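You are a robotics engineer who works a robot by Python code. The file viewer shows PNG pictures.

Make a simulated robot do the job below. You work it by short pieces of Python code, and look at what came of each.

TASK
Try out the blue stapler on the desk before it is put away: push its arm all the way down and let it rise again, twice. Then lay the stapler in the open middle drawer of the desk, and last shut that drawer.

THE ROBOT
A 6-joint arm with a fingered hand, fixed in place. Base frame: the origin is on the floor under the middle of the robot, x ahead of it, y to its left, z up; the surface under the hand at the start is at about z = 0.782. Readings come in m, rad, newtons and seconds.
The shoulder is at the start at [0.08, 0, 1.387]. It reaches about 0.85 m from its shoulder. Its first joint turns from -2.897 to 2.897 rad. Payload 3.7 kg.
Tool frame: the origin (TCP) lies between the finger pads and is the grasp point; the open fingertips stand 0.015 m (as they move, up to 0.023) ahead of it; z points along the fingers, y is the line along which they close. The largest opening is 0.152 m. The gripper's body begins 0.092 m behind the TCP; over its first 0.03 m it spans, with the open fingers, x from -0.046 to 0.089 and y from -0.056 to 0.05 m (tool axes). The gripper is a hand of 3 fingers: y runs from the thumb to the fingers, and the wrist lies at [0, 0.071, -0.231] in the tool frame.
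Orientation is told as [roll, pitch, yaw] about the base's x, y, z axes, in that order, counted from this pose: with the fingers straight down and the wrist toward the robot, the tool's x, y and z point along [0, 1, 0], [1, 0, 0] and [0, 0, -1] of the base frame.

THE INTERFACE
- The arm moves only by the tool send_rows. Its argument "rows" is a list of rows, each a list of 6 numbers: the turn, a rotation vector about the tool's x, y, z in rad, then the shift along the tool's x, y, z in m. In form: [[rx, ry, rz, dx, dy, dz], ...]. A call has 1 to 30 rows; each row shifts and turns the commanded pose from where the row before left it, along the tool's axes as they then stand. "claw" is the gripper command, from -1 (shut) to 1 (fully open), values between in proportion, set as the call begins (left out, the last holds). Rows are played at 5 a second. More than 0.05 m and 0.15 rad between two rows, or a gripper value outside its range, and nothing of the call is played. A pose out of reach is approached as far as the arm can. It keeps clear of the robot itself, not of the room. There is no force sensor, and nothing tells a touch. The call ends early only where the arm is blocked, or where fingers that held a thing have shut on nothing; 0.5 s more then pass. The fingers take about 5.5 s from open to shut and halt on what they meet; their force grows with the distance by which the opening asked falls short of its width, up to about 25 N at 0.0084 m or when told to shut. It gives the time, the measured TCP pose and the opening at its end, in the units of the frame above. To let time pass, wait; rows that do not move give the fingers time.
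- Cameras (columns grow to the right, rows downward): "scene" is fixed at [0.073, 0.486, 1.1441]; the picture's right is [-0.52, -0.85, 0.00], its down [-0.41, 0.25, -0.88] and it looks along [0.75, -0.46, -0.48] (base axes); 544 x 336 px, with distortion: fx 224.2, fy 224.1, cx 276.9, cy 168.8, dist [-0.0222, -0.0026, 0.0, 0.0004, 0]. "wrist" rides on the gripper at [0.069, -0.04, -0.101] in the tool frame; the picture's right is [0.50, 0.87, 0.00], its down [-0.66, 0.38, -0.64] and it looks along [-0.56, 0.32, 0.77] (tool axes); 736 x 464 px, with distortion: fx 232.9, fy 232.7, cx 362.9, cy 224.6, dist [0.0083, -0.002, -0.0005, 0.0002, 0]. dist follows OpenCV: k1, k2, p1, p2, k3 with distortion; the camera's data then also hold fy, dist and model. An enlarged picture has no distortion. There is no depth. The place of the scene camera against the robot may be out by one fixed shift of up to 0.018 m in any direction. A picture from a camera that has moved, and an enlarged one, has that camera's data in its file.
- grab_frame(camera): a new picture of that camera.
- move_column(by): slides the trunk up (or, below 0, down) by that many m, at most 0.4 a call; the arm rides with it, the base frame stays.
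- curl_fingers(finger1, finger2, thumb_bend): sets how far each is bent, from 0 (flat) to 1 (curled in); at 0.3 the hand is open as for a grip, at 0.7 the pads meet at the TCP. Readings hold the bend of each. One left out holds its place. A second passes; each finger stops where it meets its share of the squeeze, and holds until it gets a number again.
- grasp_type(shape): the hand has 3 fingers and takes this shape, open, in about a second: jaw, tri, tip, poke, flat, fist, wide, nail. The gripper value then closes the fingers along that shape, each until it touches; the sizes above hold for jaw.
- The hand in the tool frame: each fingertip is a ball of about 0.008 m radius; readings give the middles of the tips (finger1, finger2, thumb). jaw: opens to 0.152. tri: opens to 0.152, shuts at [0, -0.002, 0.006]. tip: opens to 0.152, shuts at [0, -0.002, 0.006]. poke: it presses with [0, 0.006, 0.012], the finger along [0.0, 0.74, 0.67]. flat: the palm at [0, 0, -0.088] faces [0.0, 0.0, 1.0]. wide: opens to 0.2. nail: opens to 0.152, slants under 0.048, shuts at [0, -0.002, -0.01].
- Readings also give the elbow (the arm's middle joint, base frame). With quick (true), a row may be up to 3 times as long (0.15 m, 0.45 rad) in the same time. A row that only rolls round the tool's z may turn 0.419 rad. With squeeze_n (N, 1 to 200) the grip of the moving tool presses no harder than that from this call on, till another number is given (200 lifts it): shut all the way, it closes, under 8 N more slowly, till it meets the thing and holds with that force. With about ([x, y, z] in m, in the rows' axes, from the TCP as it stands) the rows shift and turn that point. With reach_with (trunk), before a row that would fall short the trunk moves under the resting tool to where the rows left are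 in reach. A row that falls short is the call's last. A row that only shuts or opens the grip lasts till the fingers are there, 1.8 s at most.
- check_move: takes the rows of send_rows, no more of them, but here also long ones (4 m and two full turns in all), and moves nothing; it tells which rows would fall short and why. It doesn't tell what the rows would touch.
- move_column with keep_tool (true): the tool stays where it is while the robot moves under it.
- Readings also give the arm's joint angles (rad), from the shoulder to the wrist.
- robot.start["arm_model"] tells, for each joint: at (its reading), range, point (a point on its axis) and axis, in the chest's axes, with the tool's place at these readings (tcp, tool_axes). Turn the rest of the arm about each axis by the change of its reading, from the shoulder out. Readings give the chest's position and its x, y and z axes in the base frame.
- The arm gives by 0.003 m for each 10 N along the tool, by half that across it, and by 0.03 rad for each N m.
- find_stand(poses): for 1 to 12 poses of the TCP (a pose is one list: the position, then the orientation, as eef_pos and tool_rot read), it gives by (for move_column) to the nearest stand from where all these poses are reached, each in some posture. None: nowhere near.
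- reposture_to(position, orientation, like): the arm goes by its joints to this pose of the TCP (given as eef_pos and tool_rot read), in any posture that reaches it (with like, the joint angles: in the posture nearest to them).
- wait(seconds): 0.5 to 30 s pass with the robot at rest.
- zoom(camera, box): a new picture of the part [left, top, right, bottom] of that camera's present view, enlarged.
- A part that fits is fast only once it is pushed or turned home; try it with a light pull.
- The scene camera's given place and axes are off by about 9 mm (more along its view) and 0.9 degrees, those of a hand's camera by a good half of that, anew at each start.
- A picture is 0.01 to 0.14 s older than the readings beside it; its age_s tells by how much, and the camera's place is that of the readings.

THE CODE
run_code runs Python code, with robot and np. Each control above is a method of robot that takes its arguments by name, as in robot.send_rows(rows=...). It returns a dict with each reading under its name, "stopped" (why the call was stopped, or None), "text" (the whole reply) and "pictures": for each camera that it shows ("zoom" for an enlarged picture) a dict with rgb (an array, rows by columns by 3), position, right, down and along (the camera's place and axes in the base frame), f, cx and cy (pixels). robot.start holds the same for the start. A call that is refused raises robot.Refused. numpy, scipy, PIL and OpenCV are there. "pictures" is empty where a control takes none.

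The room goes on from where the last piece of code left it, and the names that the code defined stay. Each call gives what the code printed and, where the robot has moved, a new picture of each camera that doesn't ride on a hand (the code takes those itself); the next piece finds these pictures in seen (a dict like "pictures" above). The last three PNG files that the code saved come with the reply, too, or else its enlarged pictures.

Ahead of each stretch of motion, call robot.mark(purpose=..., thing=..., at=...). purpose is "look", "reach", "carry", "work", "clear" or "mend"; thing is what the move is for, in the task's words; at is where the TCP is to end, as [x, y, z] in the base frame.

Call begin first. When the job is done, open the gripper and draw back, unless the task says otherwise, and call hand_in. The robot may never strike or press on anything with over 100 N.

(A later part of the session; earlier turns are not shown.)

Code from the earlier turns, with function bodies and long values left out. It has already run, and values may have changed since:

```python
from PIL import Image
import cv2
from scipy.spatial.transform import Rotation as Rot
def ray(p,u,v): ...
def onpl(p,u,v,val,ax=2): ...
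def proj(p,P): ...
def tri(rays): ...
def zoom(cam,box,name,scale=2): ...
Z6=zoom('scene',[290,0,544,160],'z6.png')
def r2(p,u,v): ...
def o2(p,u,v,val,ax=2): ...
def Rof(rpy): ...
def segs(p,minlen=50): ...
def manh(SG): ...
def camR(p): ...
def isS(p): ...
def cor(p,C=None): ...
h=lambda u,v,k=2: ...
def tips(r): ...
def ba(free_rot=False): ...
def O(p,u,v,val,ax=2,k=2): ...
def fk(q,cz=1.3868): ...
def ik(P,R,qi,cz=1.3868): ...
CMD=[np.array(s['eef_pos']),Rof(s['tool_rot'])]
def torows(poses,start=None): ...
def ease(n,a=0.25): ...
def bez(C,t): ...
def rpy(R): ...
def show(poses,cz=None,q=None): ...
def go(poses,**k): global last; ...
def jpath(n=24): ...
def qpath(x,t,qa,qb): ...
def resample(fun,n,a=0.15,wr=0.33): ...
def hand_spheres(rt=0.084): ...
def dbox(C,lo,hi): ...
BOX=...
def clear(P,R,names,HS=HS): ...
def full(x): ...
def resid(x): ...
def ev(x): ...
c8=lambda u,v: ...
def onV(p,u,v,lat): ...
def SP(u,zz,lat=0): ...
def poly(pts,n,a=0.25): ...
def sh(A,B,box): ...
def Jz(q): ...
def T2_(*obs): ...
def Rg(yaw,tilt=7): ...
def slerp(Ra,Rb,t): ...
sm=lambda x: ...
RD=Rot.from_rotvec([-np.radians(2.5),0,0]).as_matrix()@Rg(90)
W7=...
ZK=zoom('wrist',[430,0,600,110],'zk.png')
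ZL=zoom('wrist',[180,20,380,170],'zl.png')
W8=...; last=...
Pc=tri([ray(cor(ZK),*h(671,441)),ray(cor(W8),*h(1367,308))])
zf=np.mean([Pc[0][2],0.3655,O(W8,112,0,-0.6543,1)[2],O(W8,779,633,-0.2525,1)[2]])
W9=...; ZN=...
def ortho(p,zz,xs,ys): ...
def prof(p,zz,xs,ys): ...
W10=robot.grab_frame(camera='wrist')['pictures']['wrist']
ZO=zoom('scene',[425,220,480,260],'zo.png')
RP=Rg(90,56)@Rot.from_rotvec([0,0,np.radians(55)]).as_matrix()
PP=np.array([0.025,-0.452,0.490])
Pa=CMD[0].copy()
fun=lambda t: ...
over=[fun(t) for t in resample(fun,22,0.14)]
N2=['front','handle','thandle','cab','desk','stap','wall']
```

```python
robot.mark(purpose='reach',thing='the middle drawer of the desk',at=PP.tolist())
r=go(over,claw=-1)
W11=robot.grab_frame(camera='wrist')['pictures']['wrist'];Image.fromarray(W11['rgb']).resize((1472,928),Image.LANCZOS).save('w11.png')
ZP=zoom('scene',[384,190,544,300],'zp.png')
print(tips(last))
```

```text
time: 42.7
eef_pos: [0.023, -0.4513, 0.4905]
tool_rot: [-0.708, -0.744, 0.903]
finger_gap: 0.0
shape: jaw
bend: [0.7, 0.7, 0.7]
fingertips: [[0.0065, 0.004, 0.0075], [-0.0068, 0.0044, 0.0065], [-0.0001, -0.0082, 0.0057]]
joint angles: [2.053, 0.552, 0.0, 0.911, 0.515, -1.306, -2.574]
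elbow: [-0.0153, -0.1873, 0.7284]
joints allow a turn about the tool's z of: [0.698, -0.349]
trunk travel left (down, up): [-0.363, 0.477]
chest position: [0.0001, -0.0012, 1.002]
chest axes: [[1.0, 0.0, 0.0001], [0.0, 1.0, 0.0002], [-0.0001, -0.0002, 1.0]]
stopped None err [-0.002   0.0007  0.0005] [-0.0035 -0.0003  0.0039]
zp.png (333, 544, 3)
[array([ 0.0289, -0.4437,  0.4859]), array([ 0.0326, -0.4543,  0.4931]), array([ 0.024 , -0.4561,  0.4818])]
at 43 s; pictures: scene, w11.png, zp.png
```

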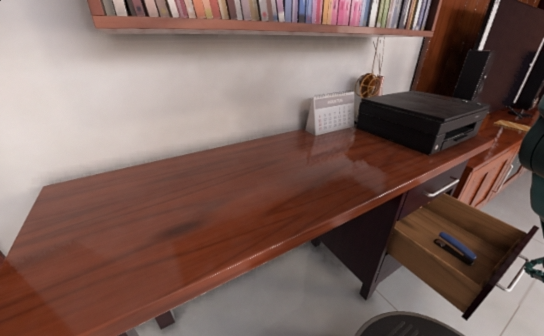

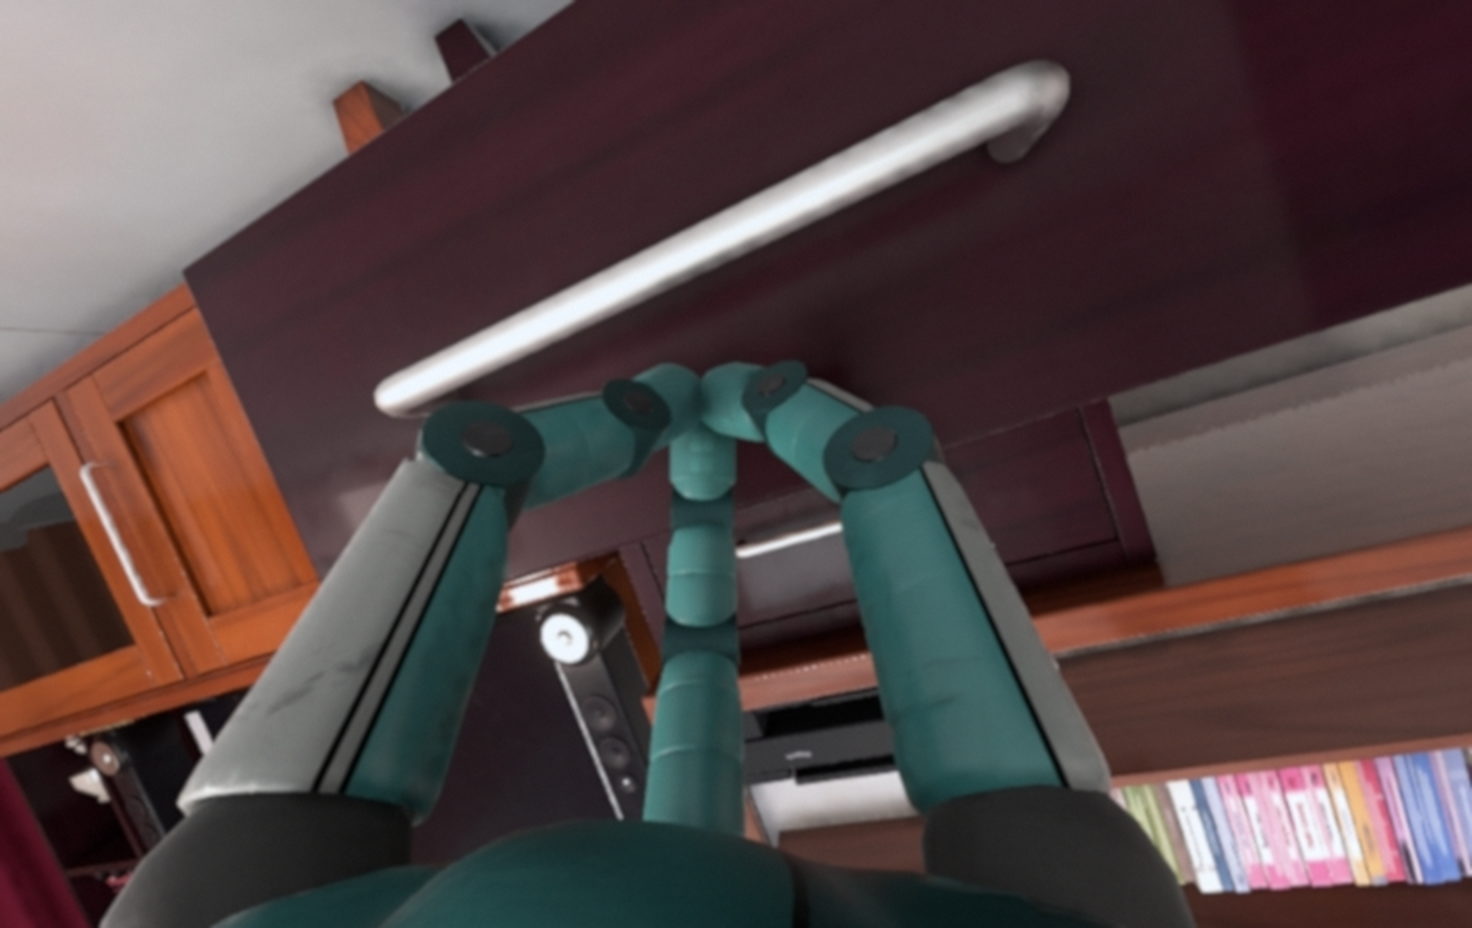

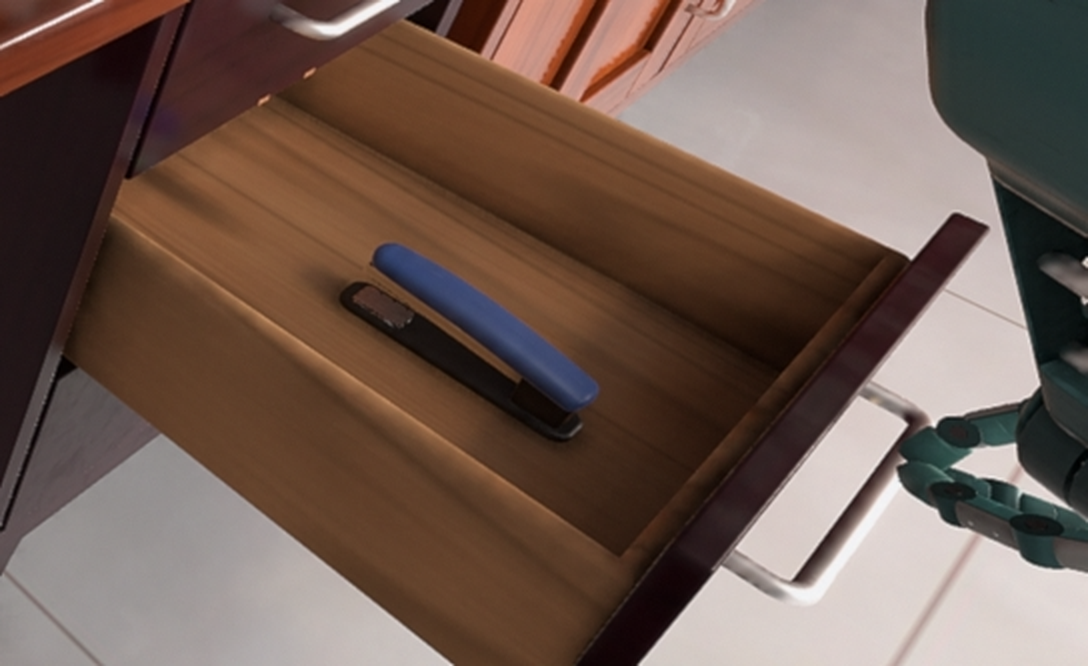

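```python
PE=np.array([0.361,-0.452,0.490])
robot.mark(purpose='work',thing='the middle drawer of the desk',at=PE.tolist())
r=go([(p,RP) for p in poly([CMD[0],PE],26,0.4)])
W12=robot.grab_frame(camera='wrist')['pictures']['wrist'];Image.fromarray(W12['rgb']).resize((1472,928),Image.LANCZOS).save('w12.png')
ZQ=zoom('scene',[360,185,480,285],'zq.png')
print(tips(last))
```

```text
time: 48.3
eef_pos: [0.3605, -0.4508, 0.4903]
tool_rot: [-0.706, -0.744, 0.901]
finger_gap: 0.0042
shape: jaw
bend: [0.7, 0.71, 0.69]
fingertips: [[0.0066, 0.0037, 0.0063], [-0.0064, 0.0024, 0.0036], [0.0007, -0.0085, 0.0054]]
joint angles: [1.283, 0.405, 0.0, 1.164, 0.251, -1.1, -1.77]
elbow: [0.1297, -0.1613, 0.7049]
joints allow a turn about the tool's z of: [1.222, -0.873]
trunk travel left (down, up): [-0.363, 0.477]
chest position: [-0.0001, -0.0012, 1.002]
chest axes: [[1.0, 0.0, 0.0004], [0.0, 1.0, 0.0002], [-0.0004, -0.0002, 1.0]]
stopped None err [-0.0005  0.0012  0.0003] [-0.0026  0.0008  0.0032]
zq.png (333, 544, 3)
[array([ 0.3653, -0.4433,  0.4861]), array([ 0.3667, -0.4546,  0.493 ]), array([ 0.3609, -0.4551,  0.4812])]
at 48 s; pictures: scene, w12.png, zq.png
```

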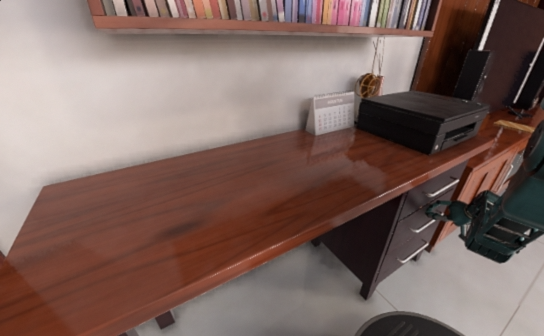

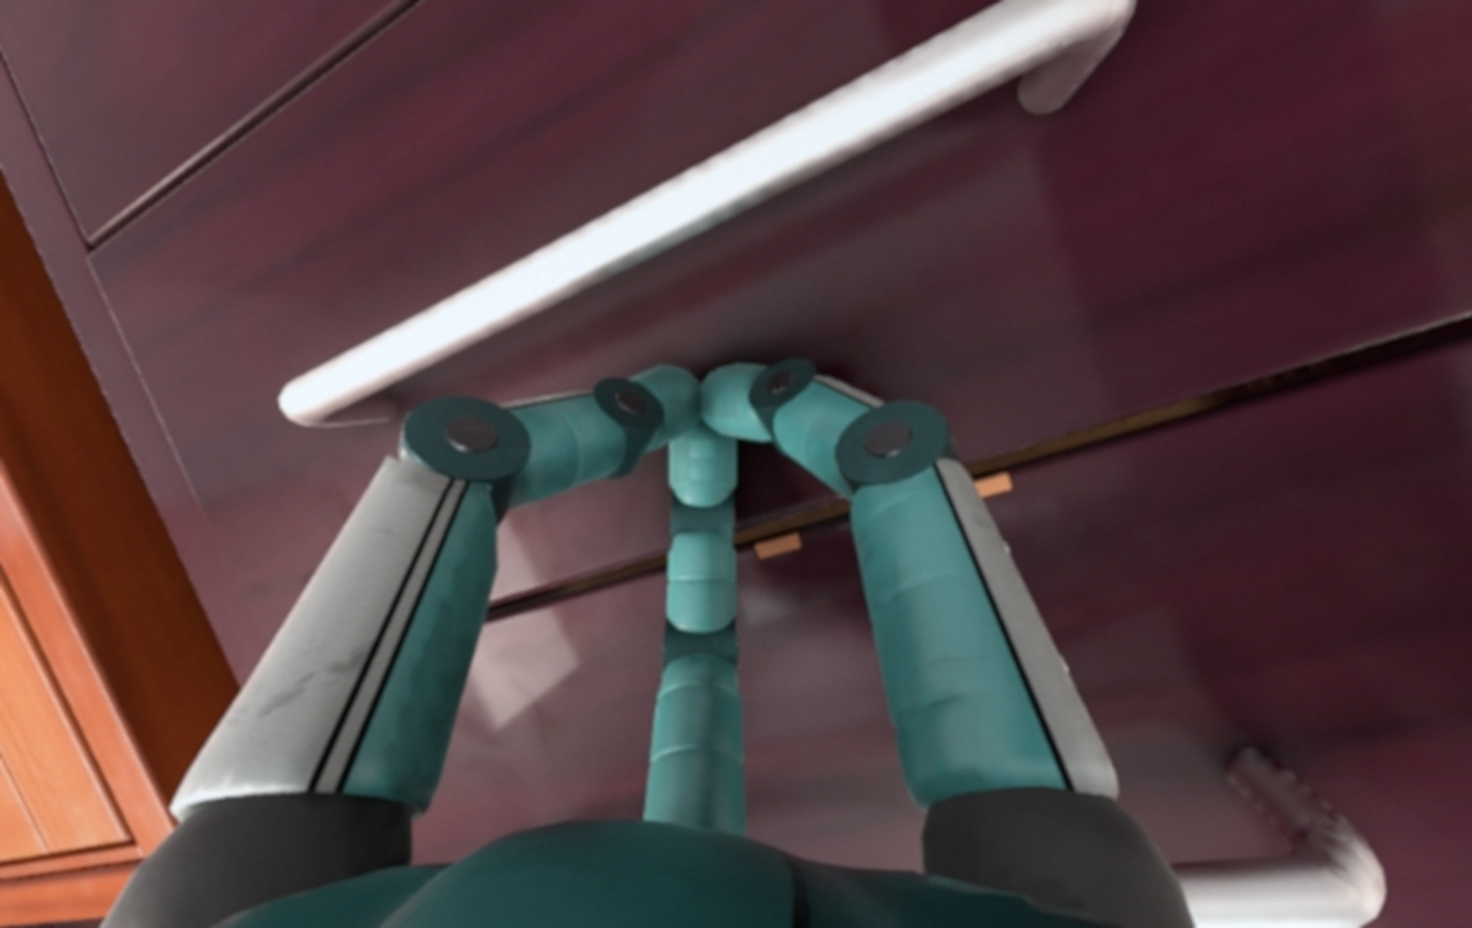

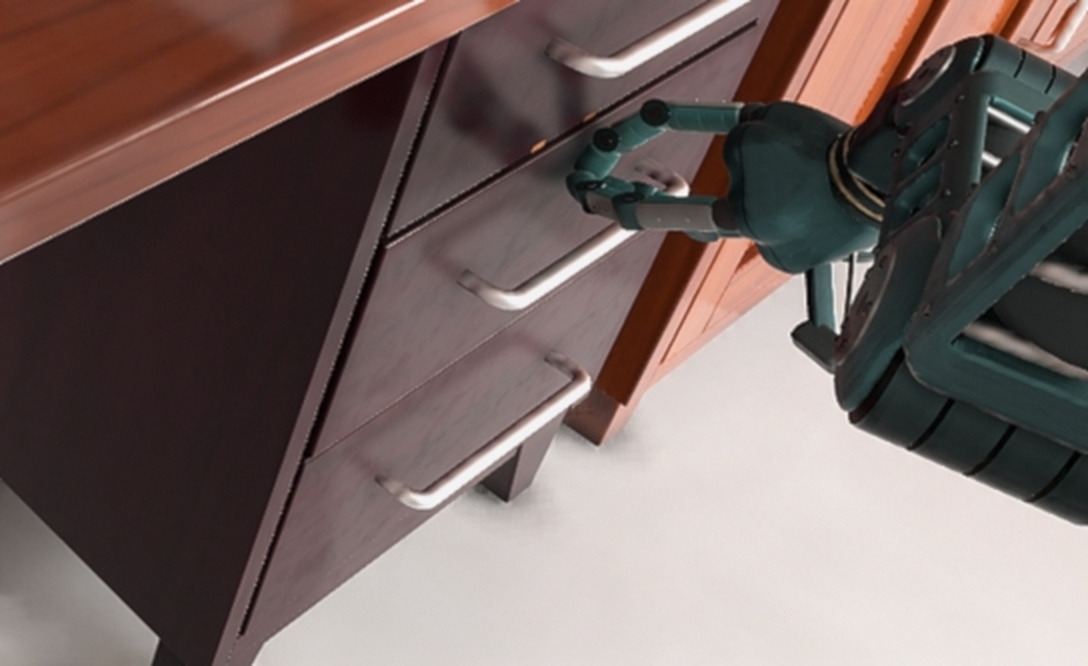

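```python
ZR=zoom('scene',[368,205,428,265],'zr.png')
PE=np.array([0.368,-0.452,0.490])
robot.mark(purpose='work',thing='the middle drawer of the desk',at=PE.tolist())
r=go([(p,RP) for p in poly([CMD[0],PE],3)])
ZS=zoom('scene',[368,205,428,265],'zs.png')
W13=robot.grab_frame(camera='wrist')['pictures']['wrist'];Image.fromarray(W13['rgb']).resize((1472,928),Image.LANCZOS).save('w13.png')
print(tips(last))
```

```text
zr.png (333, 544, 3)
time: 49.3
eef_pos: [0.3628, -0.4517, 0.4909]
tool_rot: [-0.707, -0.743, 0.901]
finger_gap: 0.005
shape: jaw
bend: [0.7, 0.72, 0.69]
fingertips: [[0.0079, 0.0036, 0.0045], [-0.0047, 0.0034, 0.0035], [0.0007, -0.0085, 0.0054]]
joint angles: [1.274, 0.408, 0.0, 1.161, 0.246, -1.096, -1.758]
elbow: [0.1292, -0.1603, 0.7074]
joints allow a turn about the tool's z of: [1.047, -0.873]
trunk travel left (down, up): [-0.363, 0.477]
chest position: [-0.0014, -0.0007, 1.0032]
chest axes: [[1.0, -0.0006, 0.0008], [0.0006, 1.0, 0.0002], [-0.0008, -0.0002, 1.0]]
stopped None err [-0.0052  0.0003  0.0009] [-0.0038  0.0009  0.0025]
zs.png (333, 544, 3)
[array([ 0.3656, -0.4432,  0.487 ]), array([ 0.3688, -0.4536,  0.4935]), array([ 0.3632, -0.456 ,  0.4818])]
at 49 s; pictures: scene, zr.png, zs.png, w13.png
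```

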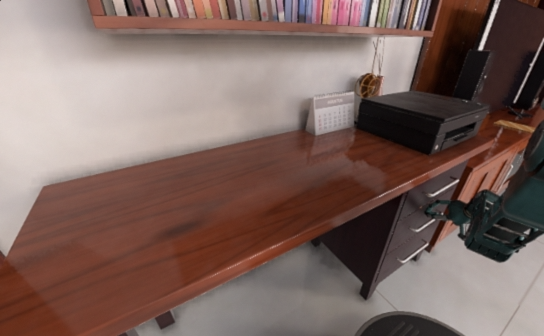

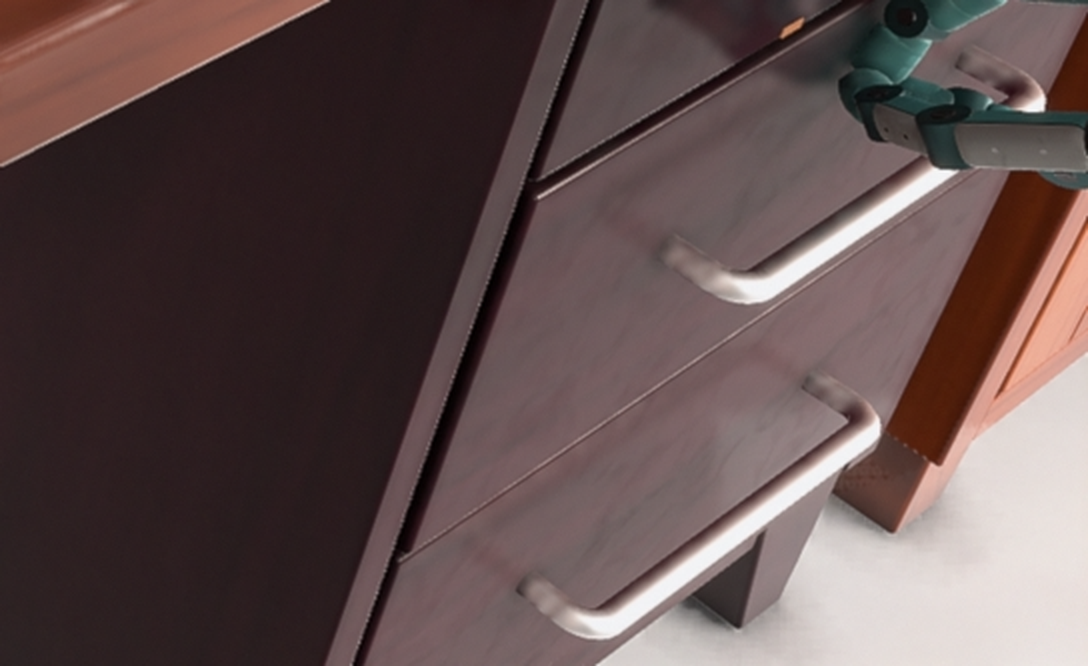

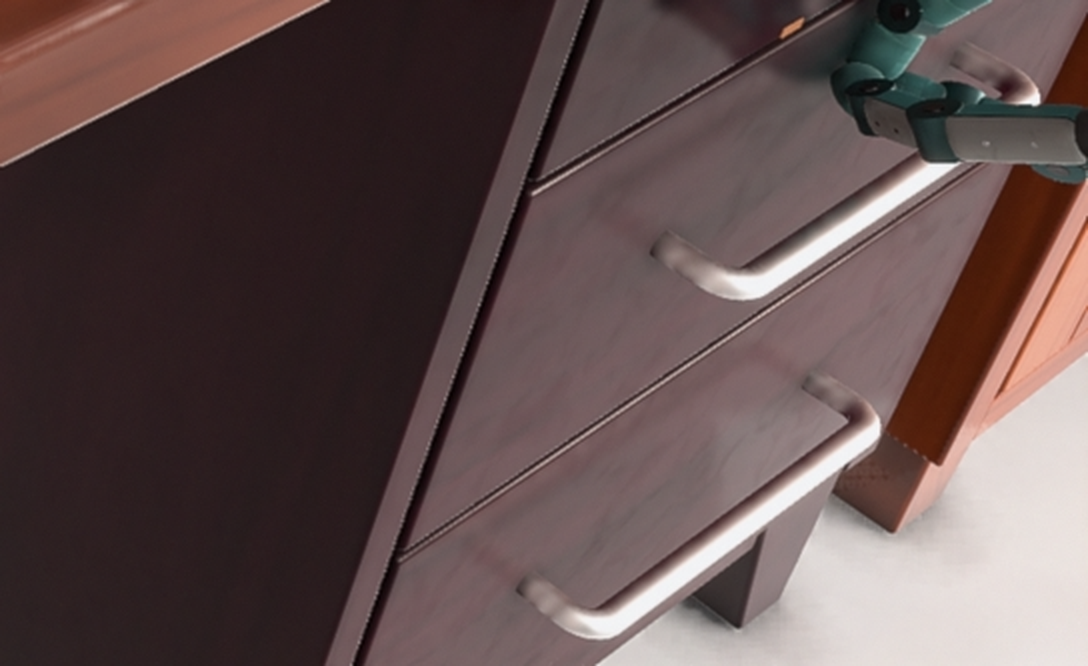

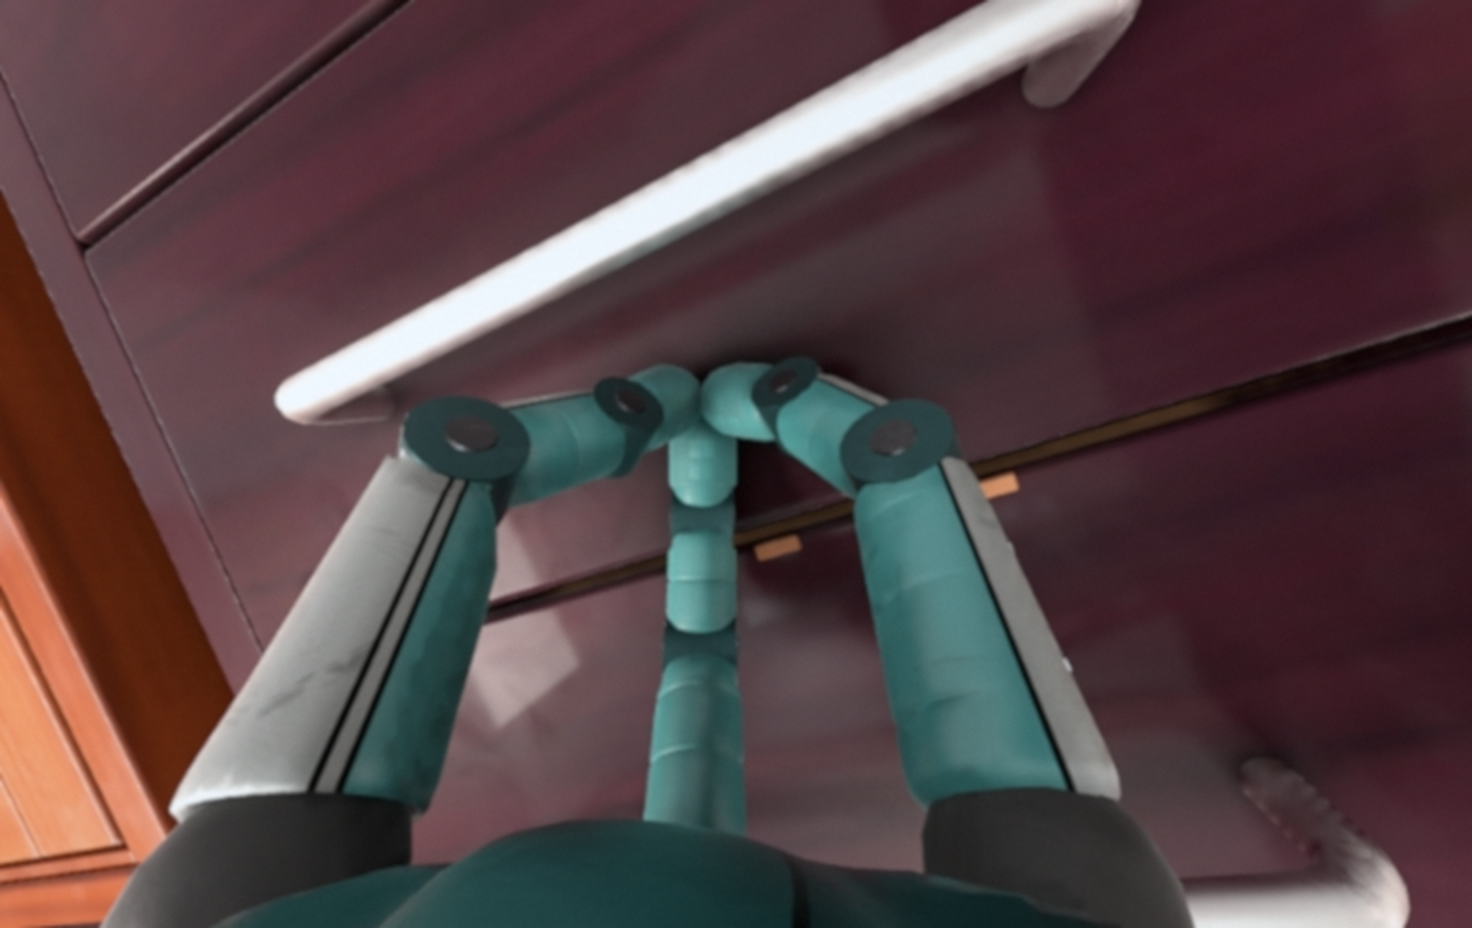

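```python
PB=np.array([0.19,-0.452,0.57]);Pa=CMD[0].copy()
robot.mark(purpose='clear',thing='the middle drawer of the desk',at=PB.tolist())
v=np.r_[0.45,0.8,np.linspace(1,0.15,25)];T=np.cumsum(v)/v.sum()
back=[(bez([Pa,Pa+[-0.09,0,0.02],PB],t),RP) for t in T]
c=robot.check_move(rows=torows(back));print(c['text'])
if 'every row is in reach' in c['text']:
    r=go(back,claw=1)
    ZT=zoom('scene',[368,205,428,265],'zt.png');print('drawer shift px',sh(ZS,ZT,(320,112,420,160)))
    W14=robot.grab_frame(camera='wrist')['pictures']['wrist'];Image.fromarray(W14['rgb']).save('w14.png')
    ZU=zoom('scene',[290,0,544,160],'zu.png')
    print('printer',sh(Z6,ZU,(140,200,400,320)),'calendar',sh(Z6,ZU,(35,190,135,290)),'books',sh(Z6,ZU,(5,5,250,85)))
```

```text
every row is in reach
fingertips at the last pose, as now bent (base frame): [[0.194, -0.442, 0.566], [0.196, -0.454, 0.573], [0.19, -0.456, 0.561]]
time: 54.9
eef_pos: [0.1886, -0.4514, 0.569]
tool_rot: [-0.705, -0.747, 0.899]
finger_gap: 0.1515
shape: jaw
bend: [0.3, 0.3, 0.3]
fingertips: [[0.0733, 0.0418, 0.0062], [-0.0734, 0.0425, 0.0058], [0.0002, -0.0851, 0.0065]]
joint angles: [1.688, 0.367, 0.0, 1.525, 0.393, -1.536, -2.053]
elbow: [0.0609, -0.1515, 0.6966]
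joints allow a turn about the tool's z of: [0.873, -0.873]
trunk travel left (down, up): [-0.363, 0.477]
chest position: [-0.0002, -0.0009, 1.0025]
chest axes: [[1.0, 0.0, 0.0001], [0.0, 1.0, 0.0001], [-0.0001, -0.0001, 1.0]]
stopped None err [-0.0014  0.0006 -0.001 ] [ 0.0002 -0.0005  0.0019]
zt.png (333, 544, 3)
drawer shift px (array([-0.0371, -0.3893], dtype=float32), 0.986863332276153)
zu.png (333, 544, 3)
printer (array([ 0.0384, -0.0052], dtype=float32), 0.9992337187291791) calendar (array([-0.0719,  0.008 ], dtype=float32), 0.9941725505701122) books (array([ 0.0836, -0.2337], dtype=float32), 0.8906866914535394)
at 55 s; pictures: scene, zt.png, w14.png, zu.png
```

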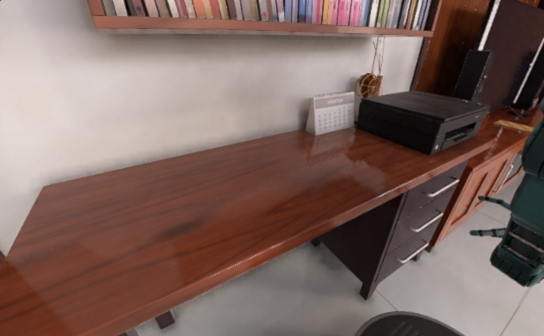

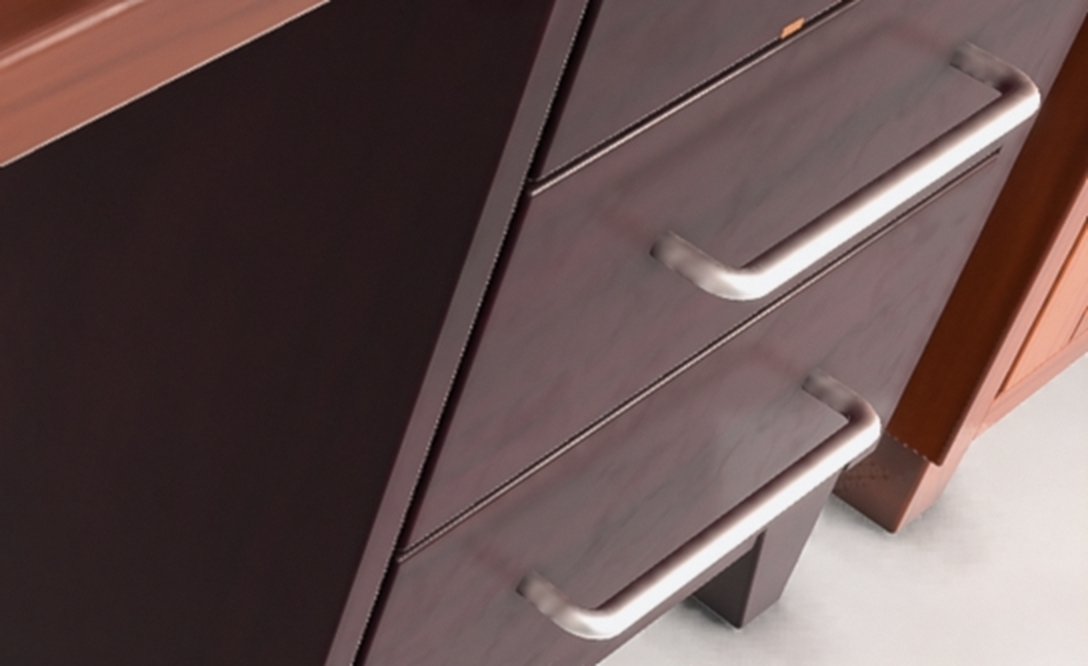

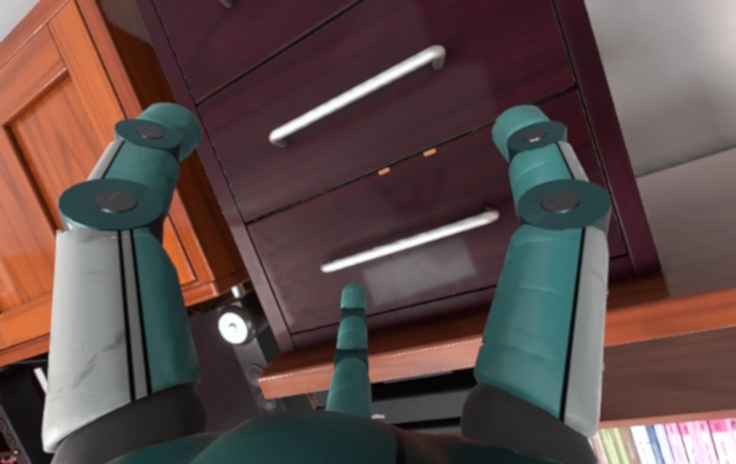

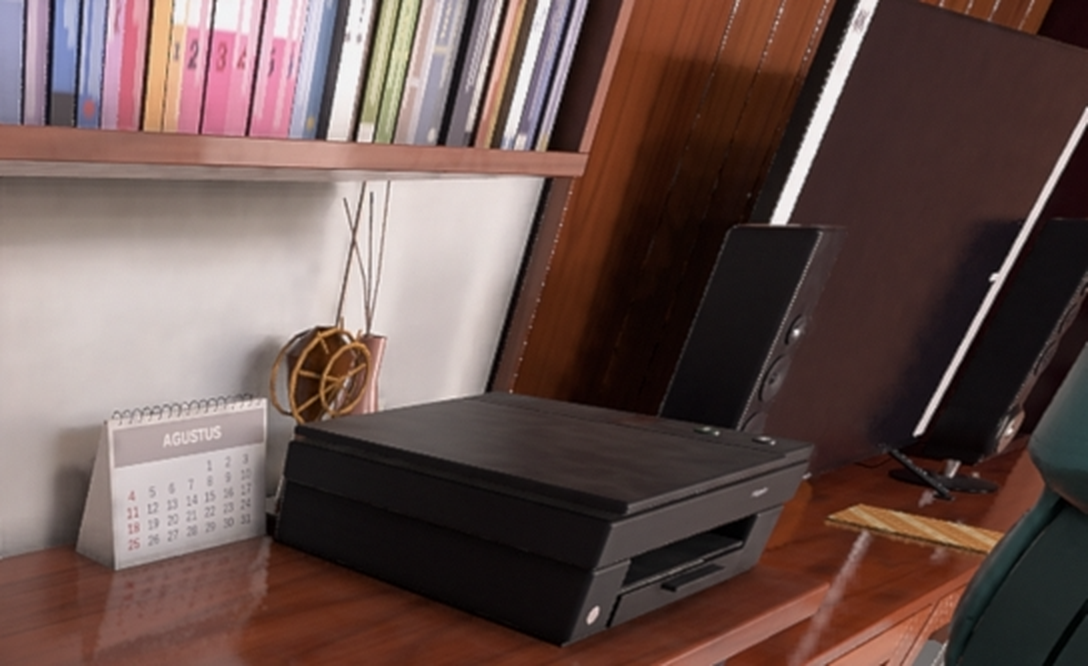

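Request:
hand_in()

```text
Handed in.
```

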